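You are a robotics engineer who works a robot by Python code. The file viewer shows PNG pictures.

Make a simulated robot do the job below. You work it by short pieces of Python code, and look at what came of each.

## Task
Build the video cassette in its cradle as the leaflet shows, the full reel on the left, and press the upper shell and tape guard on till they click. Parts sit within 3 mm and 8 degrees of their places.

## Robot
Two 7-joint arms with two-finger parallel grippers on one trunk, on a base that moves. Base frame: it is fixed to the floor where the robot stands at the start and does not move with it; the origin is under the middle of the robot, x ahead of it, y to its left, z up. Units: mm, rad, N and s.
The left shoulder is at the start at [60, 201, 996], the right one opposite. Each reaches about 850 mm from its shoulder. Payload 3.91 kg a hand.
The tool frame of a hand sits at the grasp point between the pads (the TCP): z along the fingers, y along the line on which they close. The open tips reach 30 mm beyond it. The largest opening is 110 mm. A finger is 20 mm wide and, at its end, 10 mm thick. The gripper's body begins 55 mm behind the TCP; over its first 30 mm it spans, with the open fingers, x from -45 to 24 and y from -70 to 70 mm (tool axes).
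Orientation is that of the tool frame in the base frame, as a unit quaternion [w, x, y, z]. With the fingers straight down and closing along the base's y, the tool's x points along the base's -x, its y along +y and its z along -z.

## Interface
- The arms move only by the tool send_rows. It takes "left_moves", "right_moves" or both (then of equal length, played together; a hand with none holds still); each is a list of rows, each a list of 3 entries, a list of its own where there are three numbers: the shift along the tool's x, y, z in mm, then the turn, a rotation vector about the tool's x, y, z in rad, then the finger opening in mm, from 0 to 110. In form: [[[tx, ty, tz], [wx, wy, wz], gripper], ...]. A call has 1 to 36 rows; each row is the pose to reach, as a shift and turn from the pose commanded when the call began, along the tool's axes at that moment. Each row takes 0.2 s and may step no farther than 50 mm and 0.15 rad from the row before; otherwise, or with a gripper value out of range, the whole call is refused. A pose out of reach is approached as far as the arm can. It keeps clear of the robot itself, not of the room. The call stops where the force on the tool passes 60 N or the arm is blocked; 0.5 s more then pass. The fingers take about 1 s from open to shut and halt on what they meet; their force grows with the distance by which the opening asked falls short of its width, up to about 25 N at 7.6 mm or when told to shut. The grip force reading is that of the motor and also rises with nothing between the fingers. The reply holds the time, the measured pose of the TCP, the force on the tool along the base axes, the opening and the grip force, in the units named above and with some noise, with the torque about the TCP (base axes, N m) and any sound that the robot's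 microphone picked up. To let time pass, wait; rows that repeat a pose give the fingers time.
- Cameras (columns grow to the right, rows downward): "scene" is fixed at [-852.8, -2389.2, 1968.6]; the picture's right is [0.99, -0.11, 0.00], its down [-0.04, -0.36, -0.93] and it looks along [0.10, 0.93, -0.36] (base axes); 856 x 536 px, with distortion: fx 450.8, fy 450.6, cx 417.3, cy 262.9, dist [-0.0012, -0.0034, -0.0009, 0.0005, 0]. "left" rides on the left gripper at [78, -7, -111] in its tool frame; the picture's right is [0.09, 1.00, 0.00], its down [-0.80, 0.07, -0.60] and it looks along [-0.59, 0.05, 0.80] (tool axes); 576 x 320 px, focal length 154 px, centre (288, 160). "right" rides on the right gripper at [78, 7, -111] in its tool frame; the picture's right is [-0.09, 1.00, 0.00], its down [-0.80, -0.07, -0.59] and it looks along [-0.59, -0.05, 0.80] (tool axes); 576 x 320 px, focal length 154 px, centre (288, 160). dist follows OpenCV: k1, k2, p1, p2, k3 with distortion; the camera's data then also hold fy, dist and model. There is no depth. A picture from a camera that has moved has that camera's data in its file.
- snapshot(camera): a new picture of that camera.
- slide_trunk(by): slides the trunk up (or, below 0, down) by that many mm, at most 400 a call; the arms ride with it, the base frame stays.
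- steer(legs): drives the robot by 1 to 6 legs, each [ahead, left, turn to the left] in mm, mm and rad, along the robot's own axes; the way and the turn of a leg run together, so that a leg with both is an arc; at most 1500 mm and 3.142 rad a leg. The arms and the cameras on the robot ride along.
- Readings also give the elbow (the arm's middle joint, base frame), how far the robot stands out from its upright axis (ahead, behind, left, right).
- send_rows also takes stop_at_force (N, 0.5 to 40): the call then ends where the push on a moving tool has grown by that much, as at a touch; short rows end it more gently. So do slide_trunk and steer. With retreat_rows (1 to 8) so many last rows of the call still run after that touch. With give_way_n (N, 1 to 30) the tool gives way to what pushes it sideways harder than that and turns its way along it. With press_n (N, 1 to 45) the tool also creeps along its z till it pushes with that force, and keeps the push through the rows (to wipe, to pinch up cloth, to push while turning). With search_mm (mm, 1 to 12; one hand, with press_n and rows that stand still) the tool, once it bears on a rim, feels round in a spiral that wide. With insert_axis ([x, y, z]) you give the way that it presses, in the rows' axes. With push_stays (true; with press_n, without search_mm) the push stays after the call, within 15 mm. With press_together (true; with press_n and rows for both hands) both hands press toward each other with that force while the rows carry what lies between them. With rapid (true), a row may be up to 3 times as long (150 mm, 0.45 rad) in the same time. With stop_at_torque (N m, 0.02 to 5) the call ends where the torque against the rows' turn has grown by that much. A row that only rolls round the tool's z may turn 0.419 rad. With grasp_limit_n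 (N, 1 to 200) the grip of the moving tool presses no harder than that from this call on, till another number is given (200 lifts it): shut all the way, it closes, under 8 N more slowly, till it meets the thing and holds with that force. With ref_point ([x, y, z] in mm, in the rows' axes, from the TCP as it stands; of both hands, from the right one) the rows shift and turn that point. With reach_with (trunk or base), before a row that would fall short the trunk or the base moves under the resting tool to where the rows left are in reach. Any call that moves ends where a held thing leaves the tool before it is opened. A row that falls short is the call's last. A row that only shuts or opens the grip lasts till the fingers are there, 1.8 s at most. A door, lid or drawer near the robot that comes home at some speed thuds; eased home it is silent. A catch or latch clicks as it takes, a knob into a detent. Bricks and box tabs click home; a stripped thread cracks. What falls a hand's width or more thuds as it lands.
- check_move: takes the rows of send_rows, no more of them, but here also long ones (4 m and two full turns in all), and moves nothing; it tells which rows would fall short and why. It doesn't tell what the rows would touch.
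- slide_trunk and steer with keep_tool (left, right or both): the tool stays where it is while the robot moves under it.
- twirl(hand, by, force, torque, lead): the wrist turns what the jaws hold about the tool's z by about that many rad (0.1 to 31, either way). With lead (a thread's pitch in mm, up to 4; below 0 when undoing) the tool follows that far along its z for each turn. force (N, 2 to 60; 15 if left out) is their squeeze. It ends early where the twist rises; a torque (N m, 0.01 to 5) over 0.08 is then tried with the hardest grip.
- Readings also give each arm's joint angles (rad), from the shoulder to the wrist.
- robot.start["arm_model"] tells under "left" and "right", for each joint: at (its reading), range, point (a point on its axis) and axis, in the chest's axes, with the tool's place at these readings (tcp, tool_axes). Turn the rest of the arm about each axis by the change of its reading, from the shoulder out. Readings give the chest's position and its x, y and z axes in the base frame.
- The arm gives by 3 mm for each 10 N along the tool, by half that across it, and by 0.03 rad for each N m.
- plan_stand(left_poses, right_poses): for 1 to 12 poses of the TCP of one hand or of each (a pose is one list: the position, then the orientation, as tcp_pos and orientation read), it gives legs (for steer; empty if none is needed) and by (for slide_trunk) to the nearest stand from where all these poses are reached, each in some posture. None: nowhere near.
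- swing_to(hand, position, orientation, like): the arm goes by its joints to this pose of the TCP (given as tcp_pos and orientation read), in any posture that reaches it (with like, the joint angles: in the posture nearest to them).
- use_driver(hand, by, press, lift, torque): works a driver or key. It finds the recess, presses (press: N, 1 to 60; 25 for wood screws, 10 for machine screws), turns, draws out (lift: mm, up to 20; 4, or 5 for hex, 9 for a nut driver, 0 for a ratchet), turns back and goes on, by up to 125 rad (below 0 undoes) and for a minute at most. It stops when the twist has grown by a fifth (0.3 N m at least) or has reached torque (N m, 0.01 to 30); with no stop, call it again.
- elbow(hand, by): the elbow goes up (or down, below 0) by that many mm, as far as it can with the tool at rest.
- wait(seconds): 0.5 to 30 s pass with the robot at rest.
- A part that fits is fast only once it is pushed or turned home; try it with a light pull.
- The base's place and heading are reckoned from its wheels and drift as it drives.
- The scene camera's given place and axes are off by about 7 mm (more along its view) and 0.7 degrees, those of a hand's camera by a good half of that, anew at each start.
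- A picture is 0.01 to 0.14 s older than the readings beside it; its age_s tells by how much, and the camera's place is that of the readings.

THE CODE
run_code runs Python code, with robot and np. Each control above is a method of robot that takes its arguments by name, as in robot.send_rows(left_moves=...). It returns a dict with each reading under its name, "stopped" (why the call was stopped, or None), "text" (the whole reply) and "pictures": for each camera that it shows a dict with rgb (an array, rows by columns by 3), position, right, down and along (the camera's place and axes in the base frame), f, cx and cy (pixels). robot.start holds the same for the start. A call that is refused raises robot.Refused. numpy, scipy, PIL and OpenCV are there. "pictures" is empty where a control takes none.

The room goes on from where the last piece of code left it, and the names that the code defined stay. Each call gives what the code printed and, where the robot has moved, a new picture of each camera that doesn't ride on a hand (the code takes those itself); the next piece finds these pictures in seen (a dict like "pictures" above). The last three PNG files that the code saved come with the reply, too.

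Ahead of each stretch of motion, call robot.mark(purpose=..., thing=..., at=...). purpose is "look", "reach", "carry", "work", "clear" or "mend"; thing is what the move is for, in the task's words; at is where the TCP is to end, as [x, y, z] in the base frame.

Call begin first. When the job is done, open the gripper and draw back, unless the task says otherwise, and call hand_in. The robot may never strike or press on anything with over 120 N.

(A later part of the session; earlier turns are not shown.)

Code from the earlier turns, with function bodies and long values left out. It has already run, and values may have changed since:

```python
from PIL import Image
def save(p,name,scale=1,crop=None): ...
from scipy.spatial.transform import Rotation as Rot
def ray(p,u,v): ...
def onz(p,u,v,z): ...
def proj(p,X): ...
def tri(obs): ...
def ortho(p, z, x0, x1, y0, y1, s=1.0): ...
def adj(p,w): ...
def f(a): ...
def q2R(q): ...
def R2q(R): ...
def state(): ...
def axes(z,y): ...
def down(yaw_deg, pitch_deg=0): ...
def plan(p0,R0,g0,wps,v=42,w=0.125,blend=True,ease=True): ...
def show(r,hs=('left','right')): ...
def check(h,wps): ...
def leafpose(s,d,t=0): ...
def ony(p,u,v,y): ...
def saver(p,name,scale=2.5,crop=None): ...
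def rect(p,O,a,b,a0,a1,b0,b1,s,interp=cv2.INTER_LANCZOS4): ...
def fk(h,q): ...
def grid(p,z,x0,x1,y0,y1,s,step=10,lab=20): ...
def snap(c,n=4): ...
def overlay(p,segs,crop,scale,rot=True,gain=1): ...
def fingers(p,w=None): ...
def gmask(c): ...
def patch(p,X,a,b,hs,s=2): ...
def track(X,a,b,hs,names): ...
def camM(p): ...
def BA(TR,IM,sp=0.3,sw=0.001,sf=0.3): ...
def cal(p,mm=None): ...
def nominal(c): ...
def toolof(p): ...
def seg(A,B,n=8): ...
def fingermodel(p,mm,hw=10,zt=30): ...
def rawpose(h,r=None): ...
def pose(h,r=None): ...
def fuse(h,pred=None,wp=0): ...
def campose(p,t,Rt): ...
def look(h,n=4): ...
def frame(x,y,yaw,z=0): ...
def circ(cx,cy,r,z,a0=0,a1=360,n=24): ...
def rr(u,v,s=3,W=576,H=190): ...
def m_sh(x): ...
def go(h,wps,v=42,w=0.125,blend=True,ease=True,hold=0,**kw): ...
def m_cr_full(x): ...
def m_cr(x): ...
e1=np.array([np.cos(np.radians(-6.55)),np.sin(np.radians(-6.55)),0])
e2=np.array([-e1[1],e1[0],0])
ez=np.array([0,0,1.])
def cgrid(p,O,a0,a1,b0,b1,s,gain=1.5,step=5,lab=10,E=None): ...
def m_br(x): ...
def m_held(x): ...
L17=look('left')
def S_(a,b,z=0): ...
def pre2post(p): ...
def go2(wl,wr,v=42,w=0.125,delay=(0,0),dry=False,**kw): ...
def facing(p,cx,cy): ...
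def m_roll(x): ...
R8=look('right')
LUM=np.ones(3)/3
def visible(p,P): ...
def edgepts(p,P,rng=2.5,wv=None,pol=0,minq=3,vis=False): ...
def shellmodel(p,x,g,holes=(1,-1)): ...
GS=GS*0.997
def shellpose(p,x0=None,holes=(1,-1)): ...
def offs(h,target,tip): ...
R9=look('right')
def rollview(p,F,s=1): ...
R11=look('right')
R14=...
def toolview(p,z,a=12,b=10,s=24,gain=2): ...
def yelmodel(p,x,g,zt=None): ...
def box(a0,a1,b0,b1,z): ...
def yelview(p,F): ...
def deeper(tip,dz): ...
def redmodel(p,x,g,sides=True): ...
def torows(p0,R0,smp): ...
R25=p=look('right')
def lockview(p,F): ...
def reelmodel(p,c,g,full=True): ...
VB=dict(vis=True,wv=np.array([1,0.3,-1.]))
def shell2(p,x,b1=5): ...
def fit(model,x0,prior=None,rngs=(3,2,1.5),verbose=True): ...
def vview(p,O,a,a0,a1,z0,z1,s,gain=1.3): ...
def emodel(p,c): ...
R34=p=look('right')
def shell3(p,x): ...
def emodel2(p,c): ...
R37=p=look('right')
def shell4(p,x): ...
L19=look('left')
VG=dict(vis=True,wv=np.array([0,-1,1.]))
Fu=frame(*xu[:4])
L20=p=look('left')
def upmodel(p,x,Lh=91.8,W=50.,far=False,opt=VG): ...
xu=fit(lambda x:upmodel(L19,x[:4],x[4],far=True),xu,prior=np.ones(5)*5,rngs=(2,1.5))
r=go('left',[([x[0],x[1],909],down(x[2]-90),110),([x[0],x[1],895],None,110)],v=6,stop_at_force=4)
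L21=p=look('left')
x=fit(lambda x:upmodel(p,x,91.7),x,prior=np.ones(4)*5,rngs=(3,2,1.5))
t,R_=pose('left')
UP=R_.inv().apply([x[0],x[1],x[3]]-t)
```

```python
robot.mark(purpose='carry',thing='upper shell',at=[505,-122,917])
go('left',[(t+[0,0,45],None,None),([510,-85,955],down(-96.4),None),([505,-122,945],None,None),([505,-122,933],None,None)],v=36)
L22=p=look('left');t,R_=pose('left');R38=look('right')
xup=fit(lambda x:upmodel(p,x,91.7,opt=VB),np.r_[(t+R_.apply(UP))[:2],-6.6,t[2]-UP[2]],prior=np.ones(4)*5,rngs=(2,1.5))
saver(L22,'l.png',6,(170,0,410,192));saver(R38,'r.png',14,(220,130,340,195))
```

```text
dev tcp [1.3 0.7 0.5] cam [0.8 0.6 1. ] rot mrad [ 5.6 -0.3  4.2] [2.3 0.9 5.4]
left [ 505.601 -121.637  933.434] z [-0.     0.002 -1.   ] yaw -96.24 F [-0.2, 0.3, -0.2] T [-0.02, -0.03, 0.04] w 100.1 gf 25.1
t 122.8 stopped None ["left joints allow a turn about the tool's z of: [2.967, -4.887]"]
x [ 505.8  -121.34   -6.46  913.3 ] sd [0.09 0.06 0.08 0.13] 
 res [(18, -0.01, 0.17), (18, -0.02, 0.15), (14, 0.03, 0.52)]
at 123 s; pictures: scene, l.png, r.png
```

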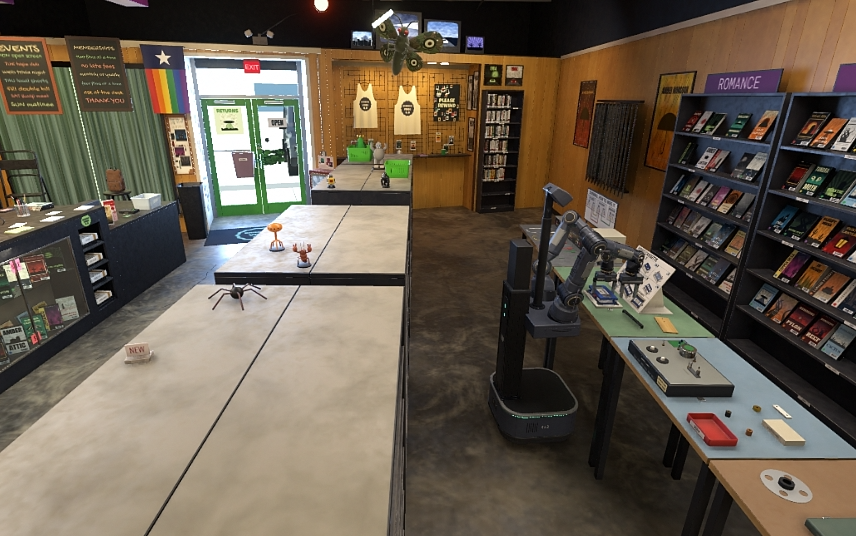

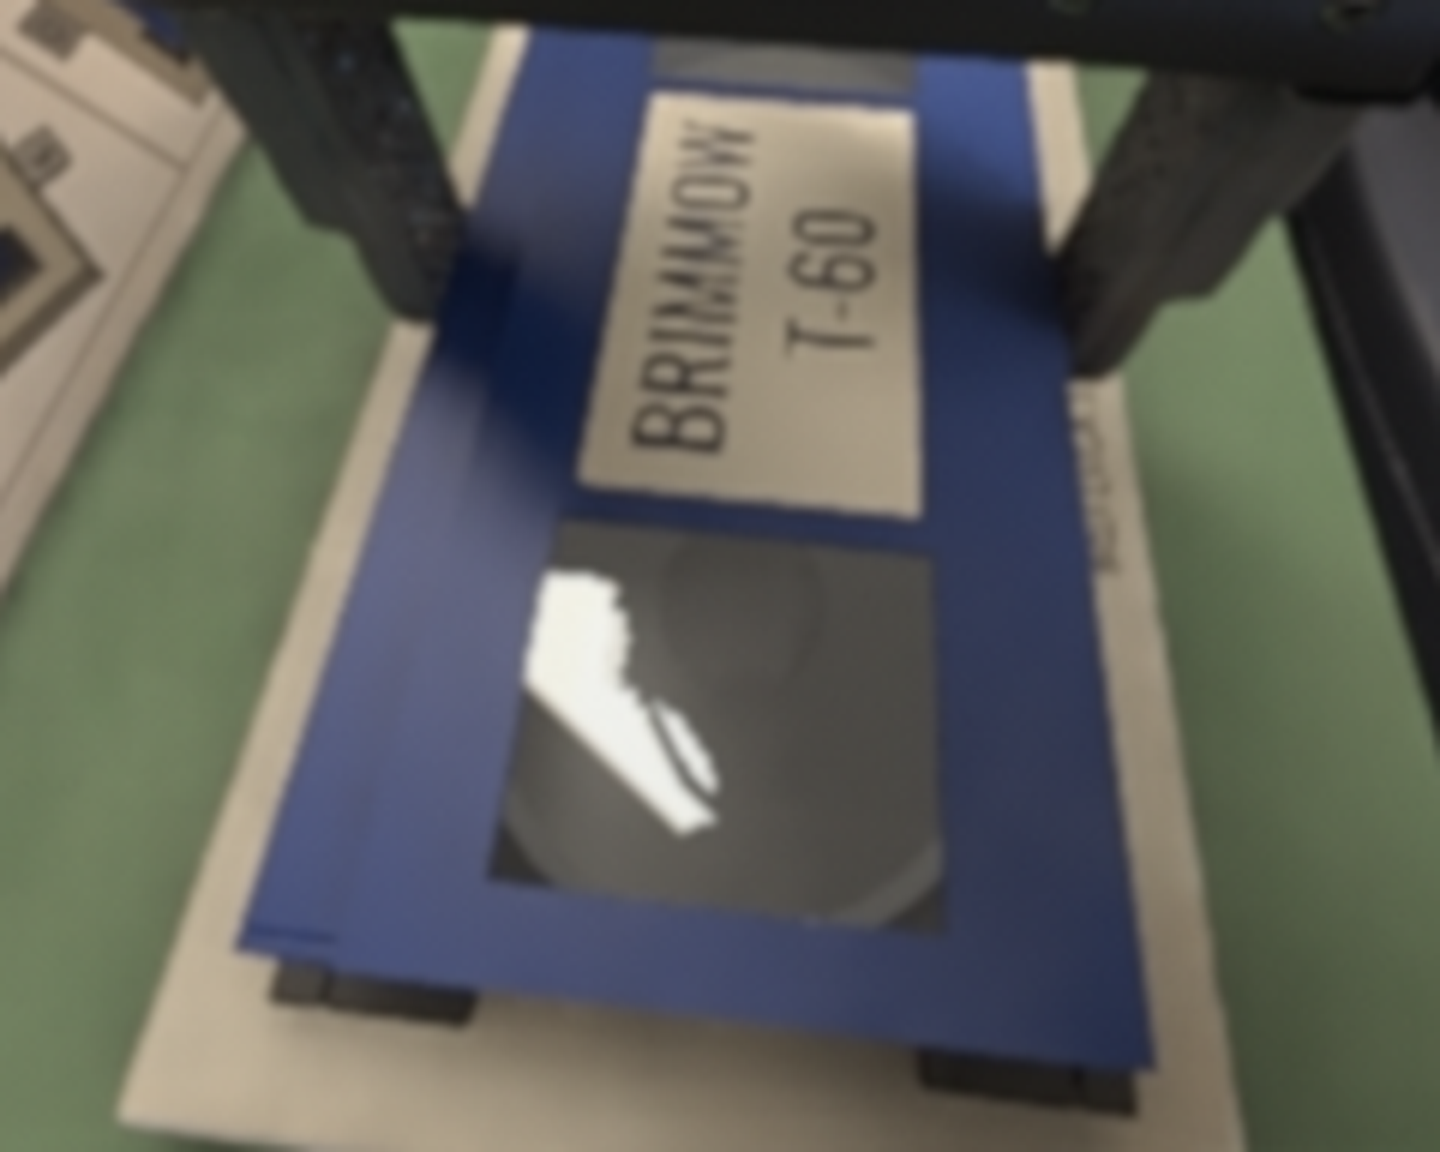

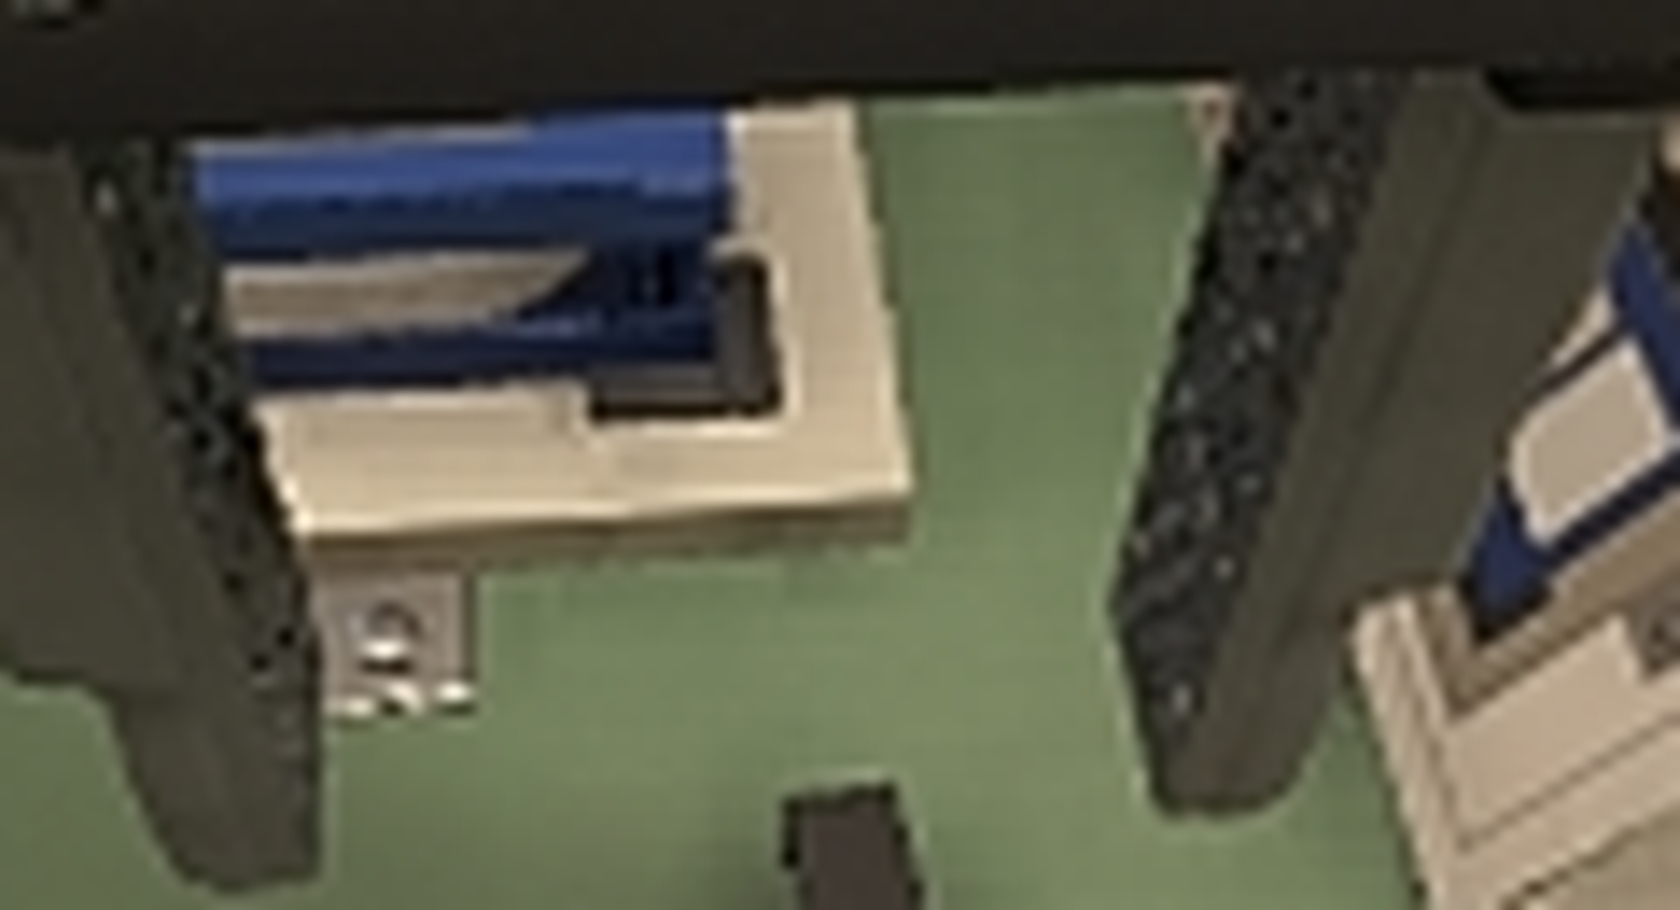

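```python
VL=dict(vis=True,wv=LUM)
def crmodel(p,x,g,ends=(1,-1),brng=(-100,100),side=(76,97)):
    F=frame(*x);a1,a0,oa,ob,h,pb=g;o=[]
    cam=Rot.from_euler('z',-x[2],degrees=True).apply(p['position']-[x[0],x[1],x[3]])
    o+=[(p,F(seg([a1,brng[0],0],[a1,brng[1],0],24)),VL),(p,F(seg([-a0,brng[0],0],[-a0,brng[1],0],24)),VL)]
    for e in ends:
        for s in(1,-1):
            if side:o.append((p,F(seg([s*oa,e*side[0],h],[s*oa,e*side[1],h],8)),VL))
            z=h if e*cam[1]<ob else 0
            o.append((p,F(seg([s*34,e*ob,z],[s*55,e*ob,z],8)),VL))
    return o
pics=[(R11,(1,-1),(-100,100)),(R25,(1,-1),(-100,100)),(R34,(-1,),(-108,-60)),(R37,(-1,),(-108,60))]
g0=[75.6,73.4,58.6,100.6,4,114.5]
xx=fit(lambda x:sum([crmodel(q,x[6+4*i:10+4*i],x[:6],en,br) for i,(q,en,br) in enumerate(pics)],[]),g0+[504.6,-122.3,-6.55,872,503.6,-121.5,-6.55,872,505,-120.5,-6.55,872.5,505,-120.5,-6.55,872.5],prior=np.array([2,2,.03,1,.3,.1]+[3,3,1,3]*4),rngs=(2.5,1.5))
GC=xx[:6]
def rel(xs,xc):return np.r_[Rot.from_euler('z',-xc[2],degrees=True).apply([xs[0]-xc[0],xs[1]-xc[1],xs[3]-xc[3]]),xs[2]-xc[2]]
for i,(q,mod) in enumerate([(R11,lambda p,x:shellmodel(p,x,GS)),(R25,lambda p,x:shellmodel(p,x,GS)),(R34,shell3),(R37,shell4)]):
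    xc_=xx[6+4*i:10+4*i]
    xs=fit(lambda x:mod(q,x),xc_+[0,0,0,2],prior=np.array([3,3,.5,3]),rngs=(2.5,1.5),verbose=False);print('shell in cradle a,b,z,yaw',rel(xs,xc_))
xc17=fit(lambda x:crmodel(L17,x,GC,(1,),(-60,105)),[505.3,-122,-6.5,872],prior=np.ones(4)*3,rngs=(2.5,1.5));print('L17',rel([505.55,-121.73,-6.47,884.83],xc17))
xc22=fit(lambda x:crmodel(L22,x,GC,(1,),(-80,105),side=(97,99)),[505.3,-122,-6.5,872],prior=np.ones(4)*3,rngs=(2.5,1.5));print('upper',rel(xup,xc22))
```

```text
x [  75.81   73.27   58.6   100.11    5.31  114.5   504.65 -122.35   -6.46  871.26  504.2  -121.96   -6.65  871.87  505.47 -120.59   -6.61  871.39  505.29
 -120.7    -6.54  871.99] sd [0.13 0.17 0.03 0.11 0.34 0.1  0.08 0.06 0.04 0.35 0.05 0.06 0.03 0.35 0.14 0.14 0.08 0.34 0.17 0.16 0.1  0.47] 
 res [(13, -0.0, 0.08), None, (8, 0.03, 0.14), (8, -0.05, 0.09), None, (6, -0.04, 0.04), (8, 0.06, 0.14), (8, -0.01, 0.09), (8, -0.03, 0.12), (8, -0.02, 0.07), (11, -0.02, 0.2), (11, 0.09, 0.22), (8, -0.04, 0.1), (8, 0.06, 0.07), (8, 0.05, 0.11), (8, 0.1, 0.09), (8, -0.04, 0.12), (8, -0.11, 0.07), (8, 0.32, 0.14), (8, -0.13, 0.1), (24, 0.04, 0.13), (24, -0.03, 0.15), (8, 0.1, 0.08), (8, 0.02, 0.1), (8, -0.06, 0.1), (8, -0.02, 0.13), (12, -0.03, 0.11), (12, -0.04, 0.13), (8, -0.01, 0.08), (8, -0.0, 0.14), (8, -0.02, 0.15), (8, -0.04, 0.13)]
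shell in cradle a,b,z,yaw [-0.32  -0.442  2.302 -0.167]
shell in cradle a,b,z,yaw [-0.676  0.346  2.309  0.019]
shell in cradle a,b,z,yaw [-0.262  0.618  3.508 -0.034]
shell in cradle a,b,z,yaw [-0.222  0.978  2.543 -0.1  ]
x [ 504.98 -121.32   -6.56  872.72] sd [0.07 0.05 0.05 0.16] 
 res [(24, -0.03, 0.1), (19, 0.06, 0.15), (8, 0.13, 0.06), (8, 0.01, 0.07), (8, -0.45, 0.08), (8, 0.03, 0.11)]
L17 [ 0.616 -0.343 12.112  0.089]
x [ 503.81 -121.77   -6.68  872.01] sd [0.07 0.05 0.05 0.13] 
 res [(17, -0.06, 0.08), (15, 0.07, 0.13), (8, 0.19, 0.04), (8, -0.02, 0.11), (8, -0.62, 0.05), (8, 0.0, 0.09)]
upper [ 1.919  0.66  41.293  0.226]
at 123 s; pictures: none, as the robot has not moved
```

```python
t,R_=pose('left');Rn=down(-96.24-0.28)
r=go('left',[(t-2.0*e1+[0,0,-2],Rn,None),(t-2.0*e1+[0,0,-8.5],None,None)],v=4,stop_at_force=3)
def upcheck():
    p=look('left');t,R_=pose('left')
    xu_=fit(lambda x:upmodel(p,x,91.7,opt=VB),np.r_[(t+R_.apply(UP))[:2],-6.7,t[2]-20],prior=np.ones(4)*5,rngs=(2,1.5),verbose=False)
    xc_=fit(lambda x:crmodel(p,x,GC,(1,),(-80,105),side=(97,99)),xc22,prior=np.ones(4)*3,rngs=(2.5,1.5),verbose=False);print('upper in cradle',rel(xu_,xc_),'in tool',R_.inv().apply([xu_[0],xu_[1],xu_[3]]-t))
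    q=look('right')
    xr_=fit(lambda x:[(q,frame(*x,-6.55,872)(s_),dict(wv=LUM)) for s_ in(seg([75.8,-108,0],[75.8,-45,0],12),seg([58.6,-97,5],[58.6,-77,5],8),seg([34,-100.1,0],[55,-100.1,0],8),seg([15,-114.5,0],[70,-114.5,0],12))],[505.3,-121],prior=np.ones(2)*3,rngs=(2,1.3),verbose=False)
    Fq=frame(*xr_,-6.55,872)
    Image.fromarray(cgrid(q,Fq([0,-91.6,0]),-6,52,-70,10,18,2.2,2,4,E=(ez,-e1))).save('r.png')
    saver(p,'l.png',5,(170,0,410,192));return p,q
L23,R39=upcheck()
```

```text
dev tcp [-0.1  0.2 -1.4] cam [ 0.5  1.3 -3. ] rot mrad [ 3.   2.7 -2.2] [ 2.7  3.5 -1.1]
left [ 503.666 -121.215  924.375] z [-0.001  0.001 -1.   ] yaw -96.54 F [0.7, 0.4, -0.5] T [-0.02, -0.01, 0.01] w 100.1 gf 24.7
t 124.1 stopped None ["left joints allow a turn about the tool's z of: [2.967, -4.887]"]
upper in cradle [-1.006  1.357 31.896 -0.268] in tool [ 0.221  0.161 20.105]
at 124 s; pictures: scene, r.png, l.png
```

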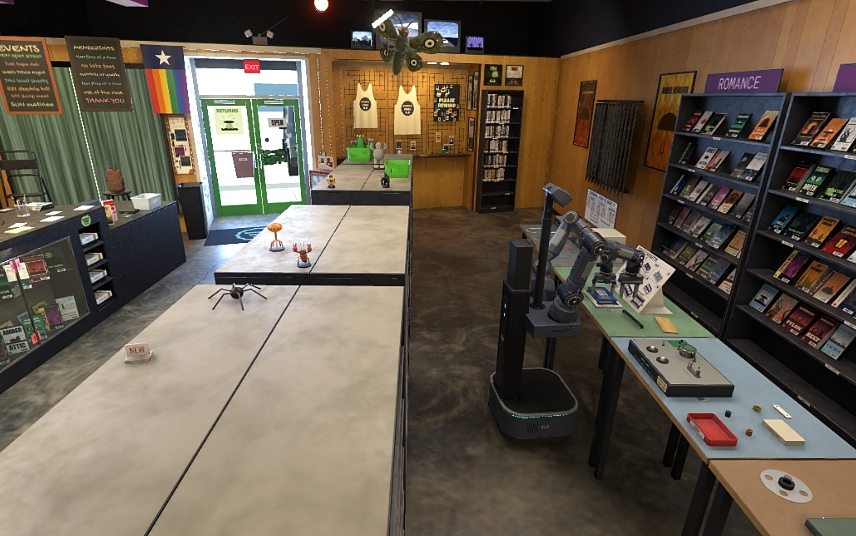

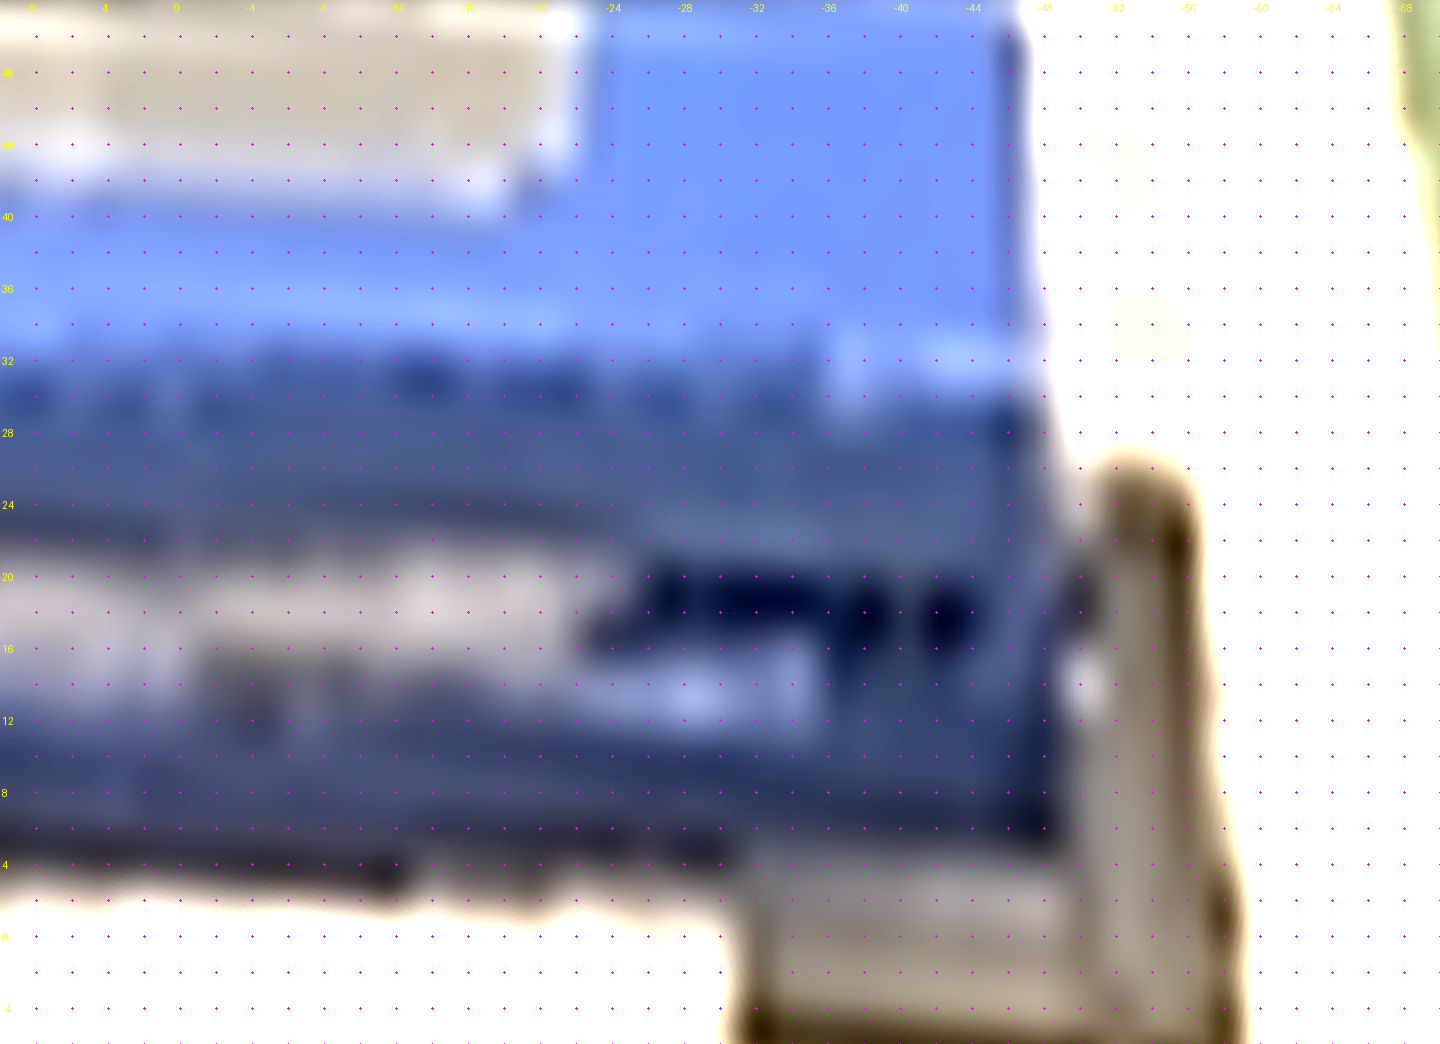

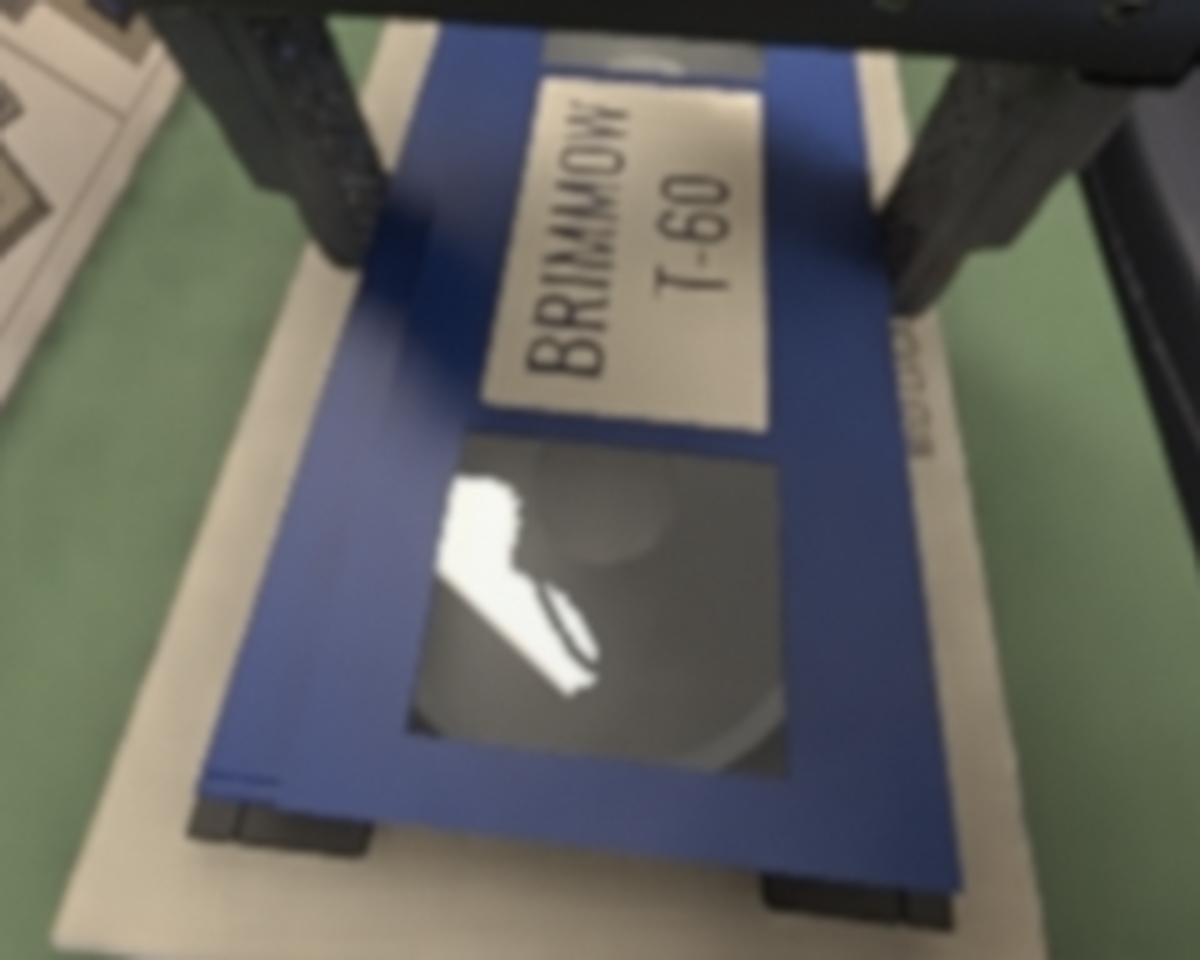

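```python
t,R_=pose('left');c=0.7*e1-0.6*e2
r=go('left',[(t+c+[0,0,-1],Rot.from_euler('z',.15,degrees=True)*R_,None),(t+c+[0,0,-10],None,None)],v=2.2,stop_at_force=4)
L24,R40=upcheck()
```

```text
dev tcp [ 1.6 -0.1  3.6] cam [-0.6  0.   4. ] rot mrad [ 2.3  1.9 -4.4] [ 0.9  1.3 -3.5]
left [ 504.791 -121.942  918.187] z [-0.002  0.002 -1.   ] yaw -96.62 F [-0.1, -0.5, -2.1] T [-0.05, 0.03, 0.03] w 100.1 gf 24.4
t 125.7 stopped stopped in row 5 (left hand): the force on the tool changed by as much as was asked; the commanded pose now lies on the row's line, as far along as the tool got ["left joints allow a turn about the tool's z of: [2.967, -4.887]", 'heard: snap', "stopped in row 5 (left hand): the force on the tool changed by as much as was asked; the commanded pose now lies on the row's line, as far along as the tool got"]
upper in cradle [-0.024  0.788 25.813 -0.319] in tool [ 0.283  0.114 20.088]
at 126 s; pictures: scene, r.png, l.png
```

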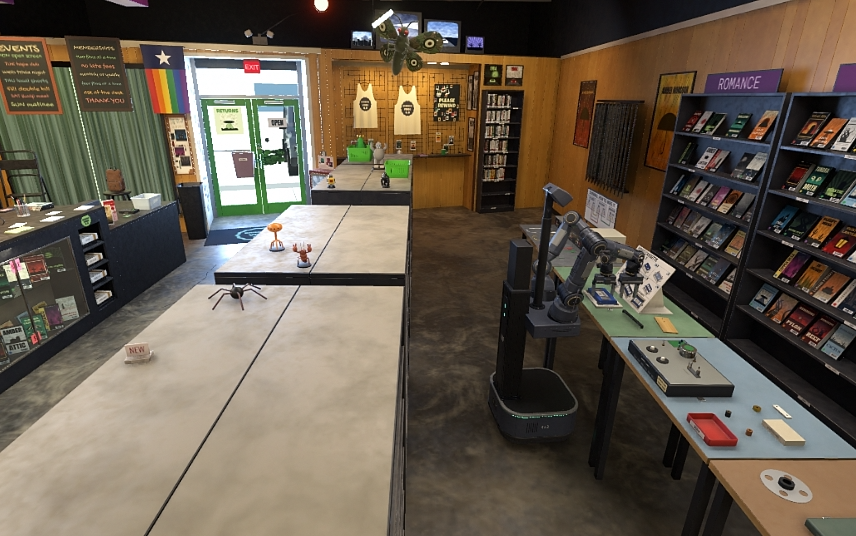

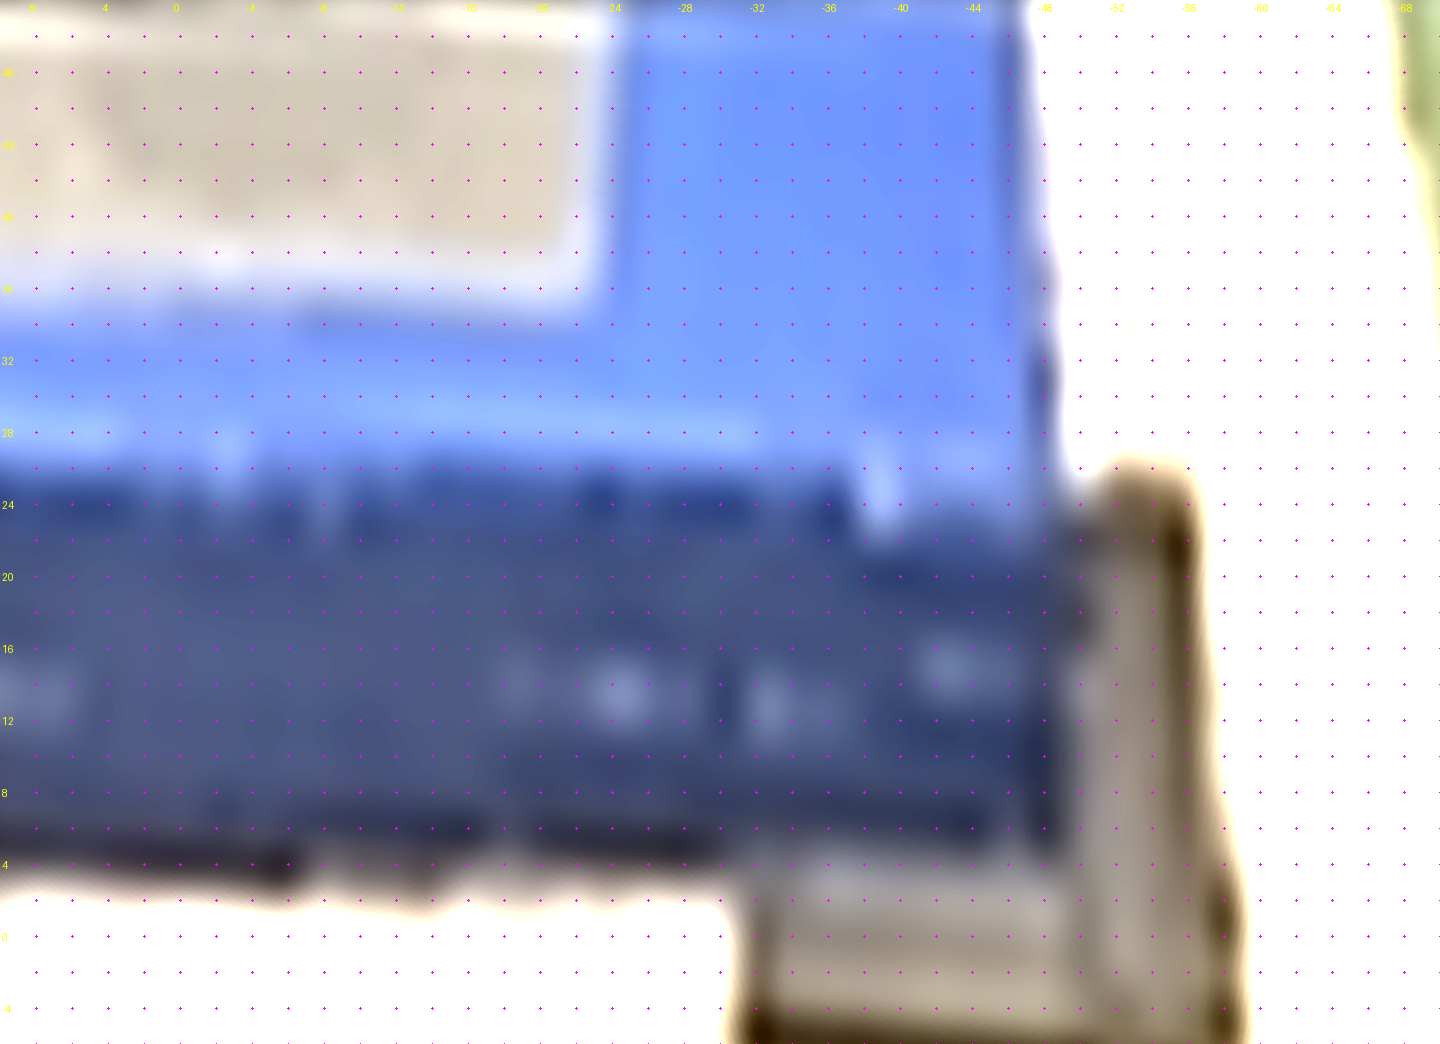

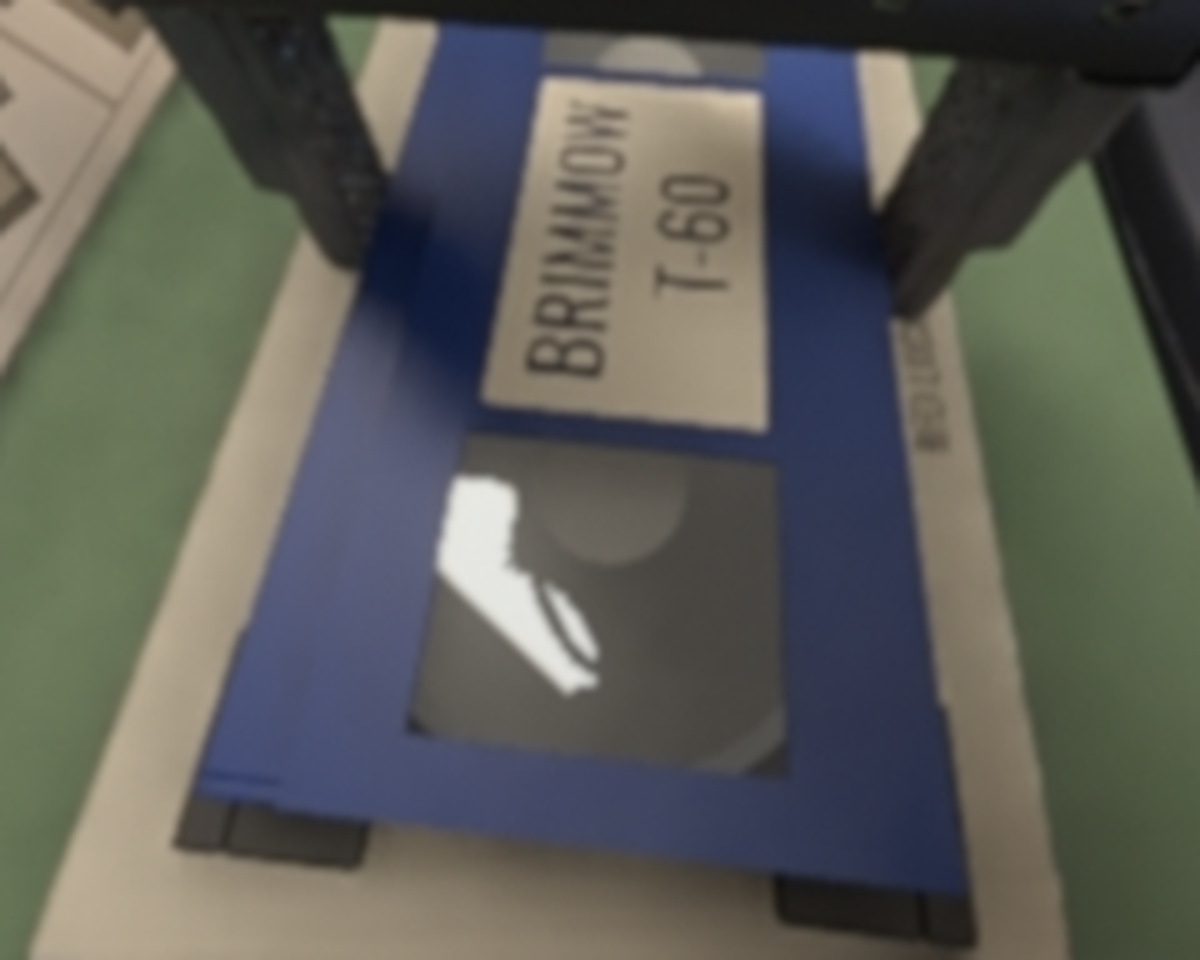

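```python
t,R_=pose('left')
robot.mark(purpose='work',thing='upper shell',at=(t-[0,0,1]).tolist())
r=go('left',[(t+[0,0,-8],None,None)],v=2,stop_at_force=20)
print(r['text'])
L25,R41=upcheck()
```

```text
dev tcp [-1.   0.1  7.3] cam [-0.3 -1.3  8.6] rot mrad [ 0.7  0.3 -0.5] [-0.7  0.1  2. ]
left [ 504.131 -122.498  918.141] z [-0.003  0.002 -1.   ] yaw -96.58 F [0.0, -0.8, 1.2] T [0.02, 0.02, 0.03] w 100.1 gf 24.7
t 127.7 stopped stopped in row 6 (left hand): the force on the tool changed by as much as was asked; the commanded pose now lies on the row's line, as far along as the tool got ["left joints allow a turn about the tool's z of: [2.967, -4.887]", "stopped in row 6 (left hand): the force on the tool changed by as much as was asked; the commanded pose now lies on the row's line, as far along as the tool got"]
t: 127.7
left_tcp_pos: [503.8, -121.8, 917.5]
left_orientation: [-0.002, 0.747, 0.665, 0.0]
left_contact_force: [0.0, -0.8, 1.2]
left_wrist_torque: [0.02, 0.02, 0.03]
left_gripper_width: 100.1
left_gripper_force: 24.7
left_joint angles: [-0.496, 0.586, 0.265, 1.873, -0.482, 1.005, -0.625]
left_elbow: [377.0, 104.8, 1290.5]
right_tcp_pos: [521.9, -336.4, 1004.8]
right_orientation: [0.002, -0.668, 0.744, 0.001]
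right_contact_force: [-0.6, -0.2, -0.8]
right_wrist_torque: [-0.03, 0.03, -0.01]
right_gripper_width: 59.6
right_gripper_force: 0.0
right_joint angles: [0.003, 0.082, 0.164, 1.906, -0.379, 1.23, -1.159]
right_elbow: [237.2, -423.8, 1311.6]
left joints allow a turn about the tool's z of: [2.967, -4.887]
trunk travel left (down, up): [-440.0, 150.0]
robot x, y, heading: [153.3, -107.8, -0.006]
stands out: [430.0, 287.0, 295.0, 386.0]
chest position: [151.8, -107.9, 995.0]
chest axes: [[1.0, -0.0016, -0.0014], [0.0016, 1.0, 0.0006], [0.0014, -0.0006, 1.0]]
stopped in row 6 (left hand): the force on the tool changed by as much as was asked; the commanded pose now lies on the row's line, as far along as the tool got
upper in cradle [ 0.302 -0.218 25.608 -0.32 ] in tool [ 0.268  0.114 20.079]
at 128 s; pictures: scene, r.png, l.png
```

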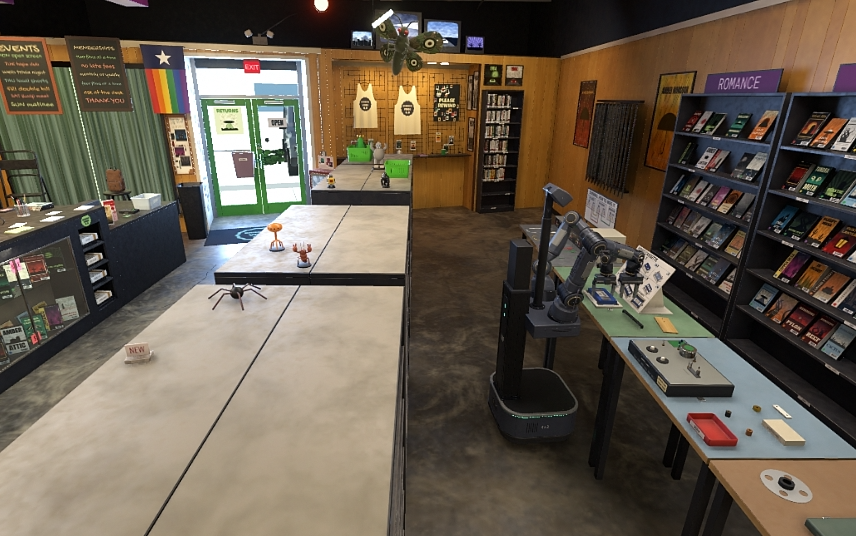

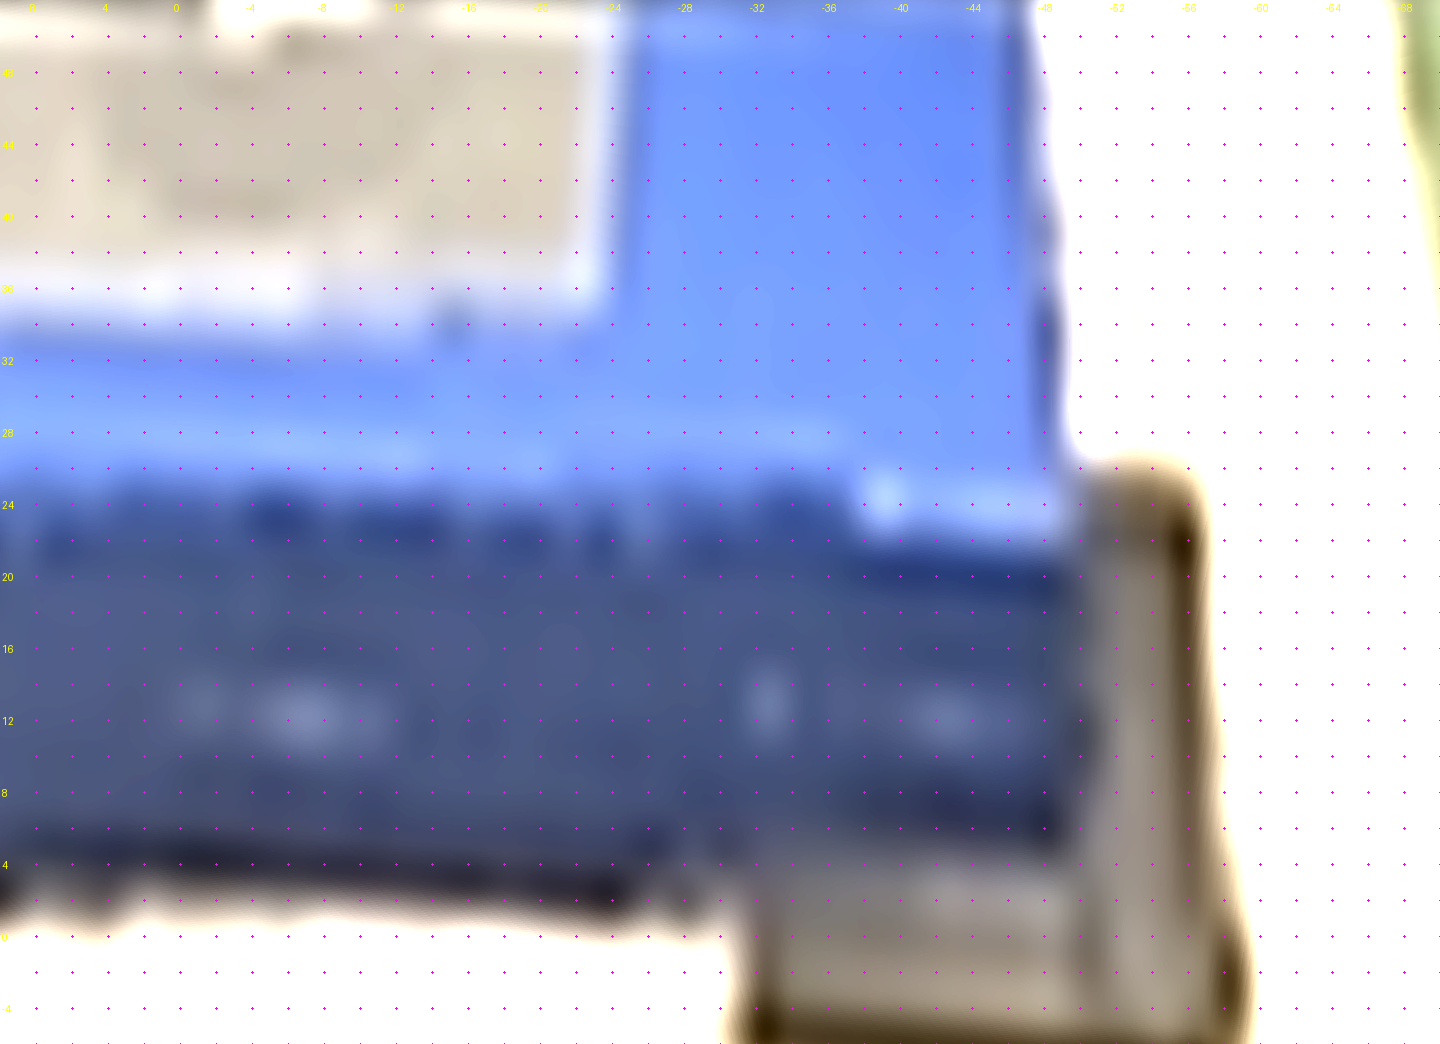

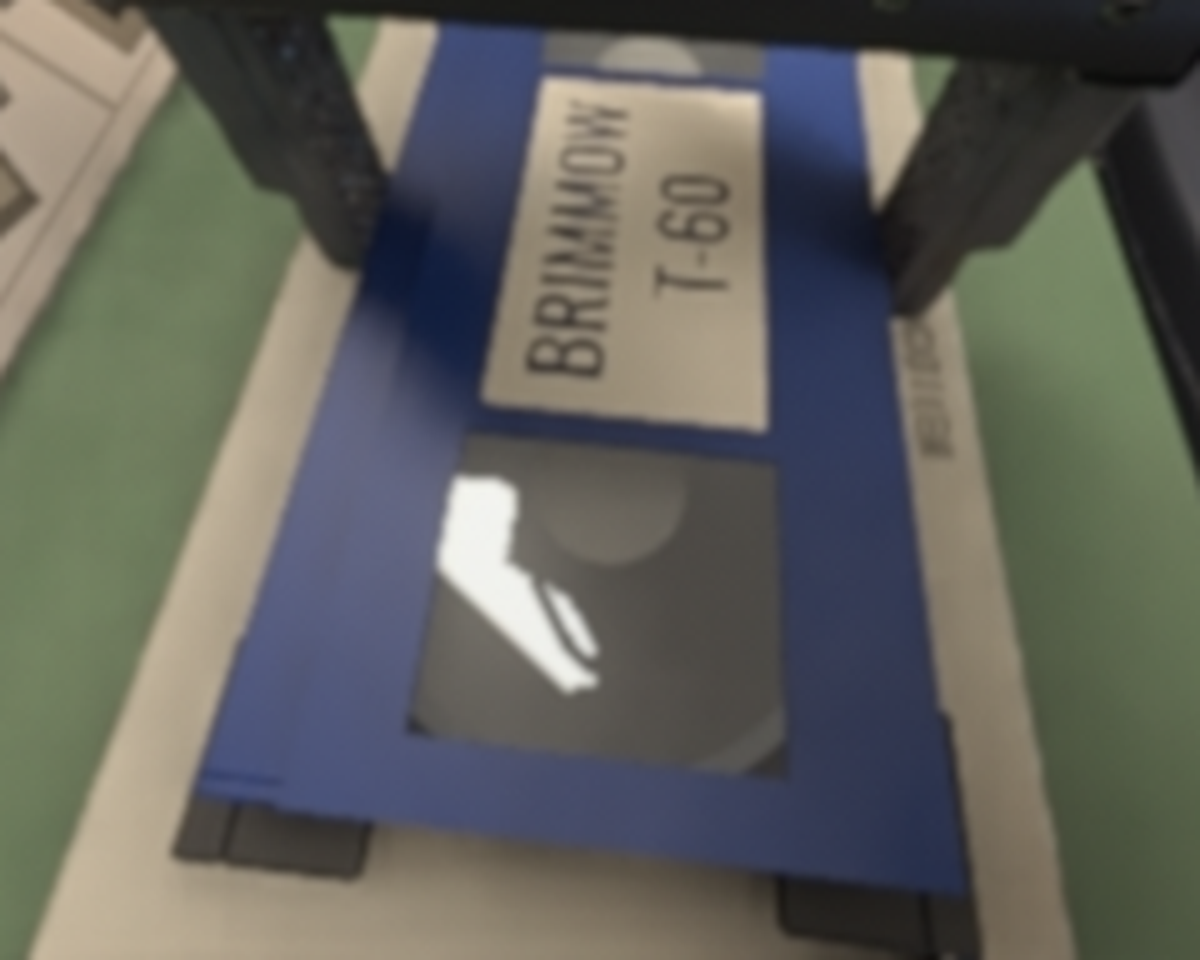

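```python
t,R_=pose('left')
r=go('left',[(t+[0,0,2.4],None,None)],v=2,hold=3,stop_at_force=6)
L26,R42=upcheck()
Fq=frame(505.3,-121,-6.55,872)
Image.fromarray(np.hstack([cgrid(q,Fq([0,-91.6,0]),-8,36,-62,4,12,2.2,2,4,E=(ez,-e1)) for q in(R41,R42)])).save('r.png')
```

```text
dev tcp [ 0.1  0.9 -1.9] cam [ 1.   1.6 -0.9] rot mrad [ 0.7  0.1 -1.2] [-0.9  1.  -1.3]
left [ 504.267 -122.188  920.181] z [-0.003  0.002 -1.   ] yaw -96.6 F [0.2, -0.3, -2.2] T [-0.03, 0.03, 0.02] w 100.1 gf 24.8
t 129.0 stopped None ["left joints allow a turn about the tool's z of: [2.967, -4.887]"]
upper in cradle [ 0.007  0.802 26.993 -0.358] in tool [ 0.29   0.111 20.157]
at 129 s; pictures: scene, l.png, r.png
```

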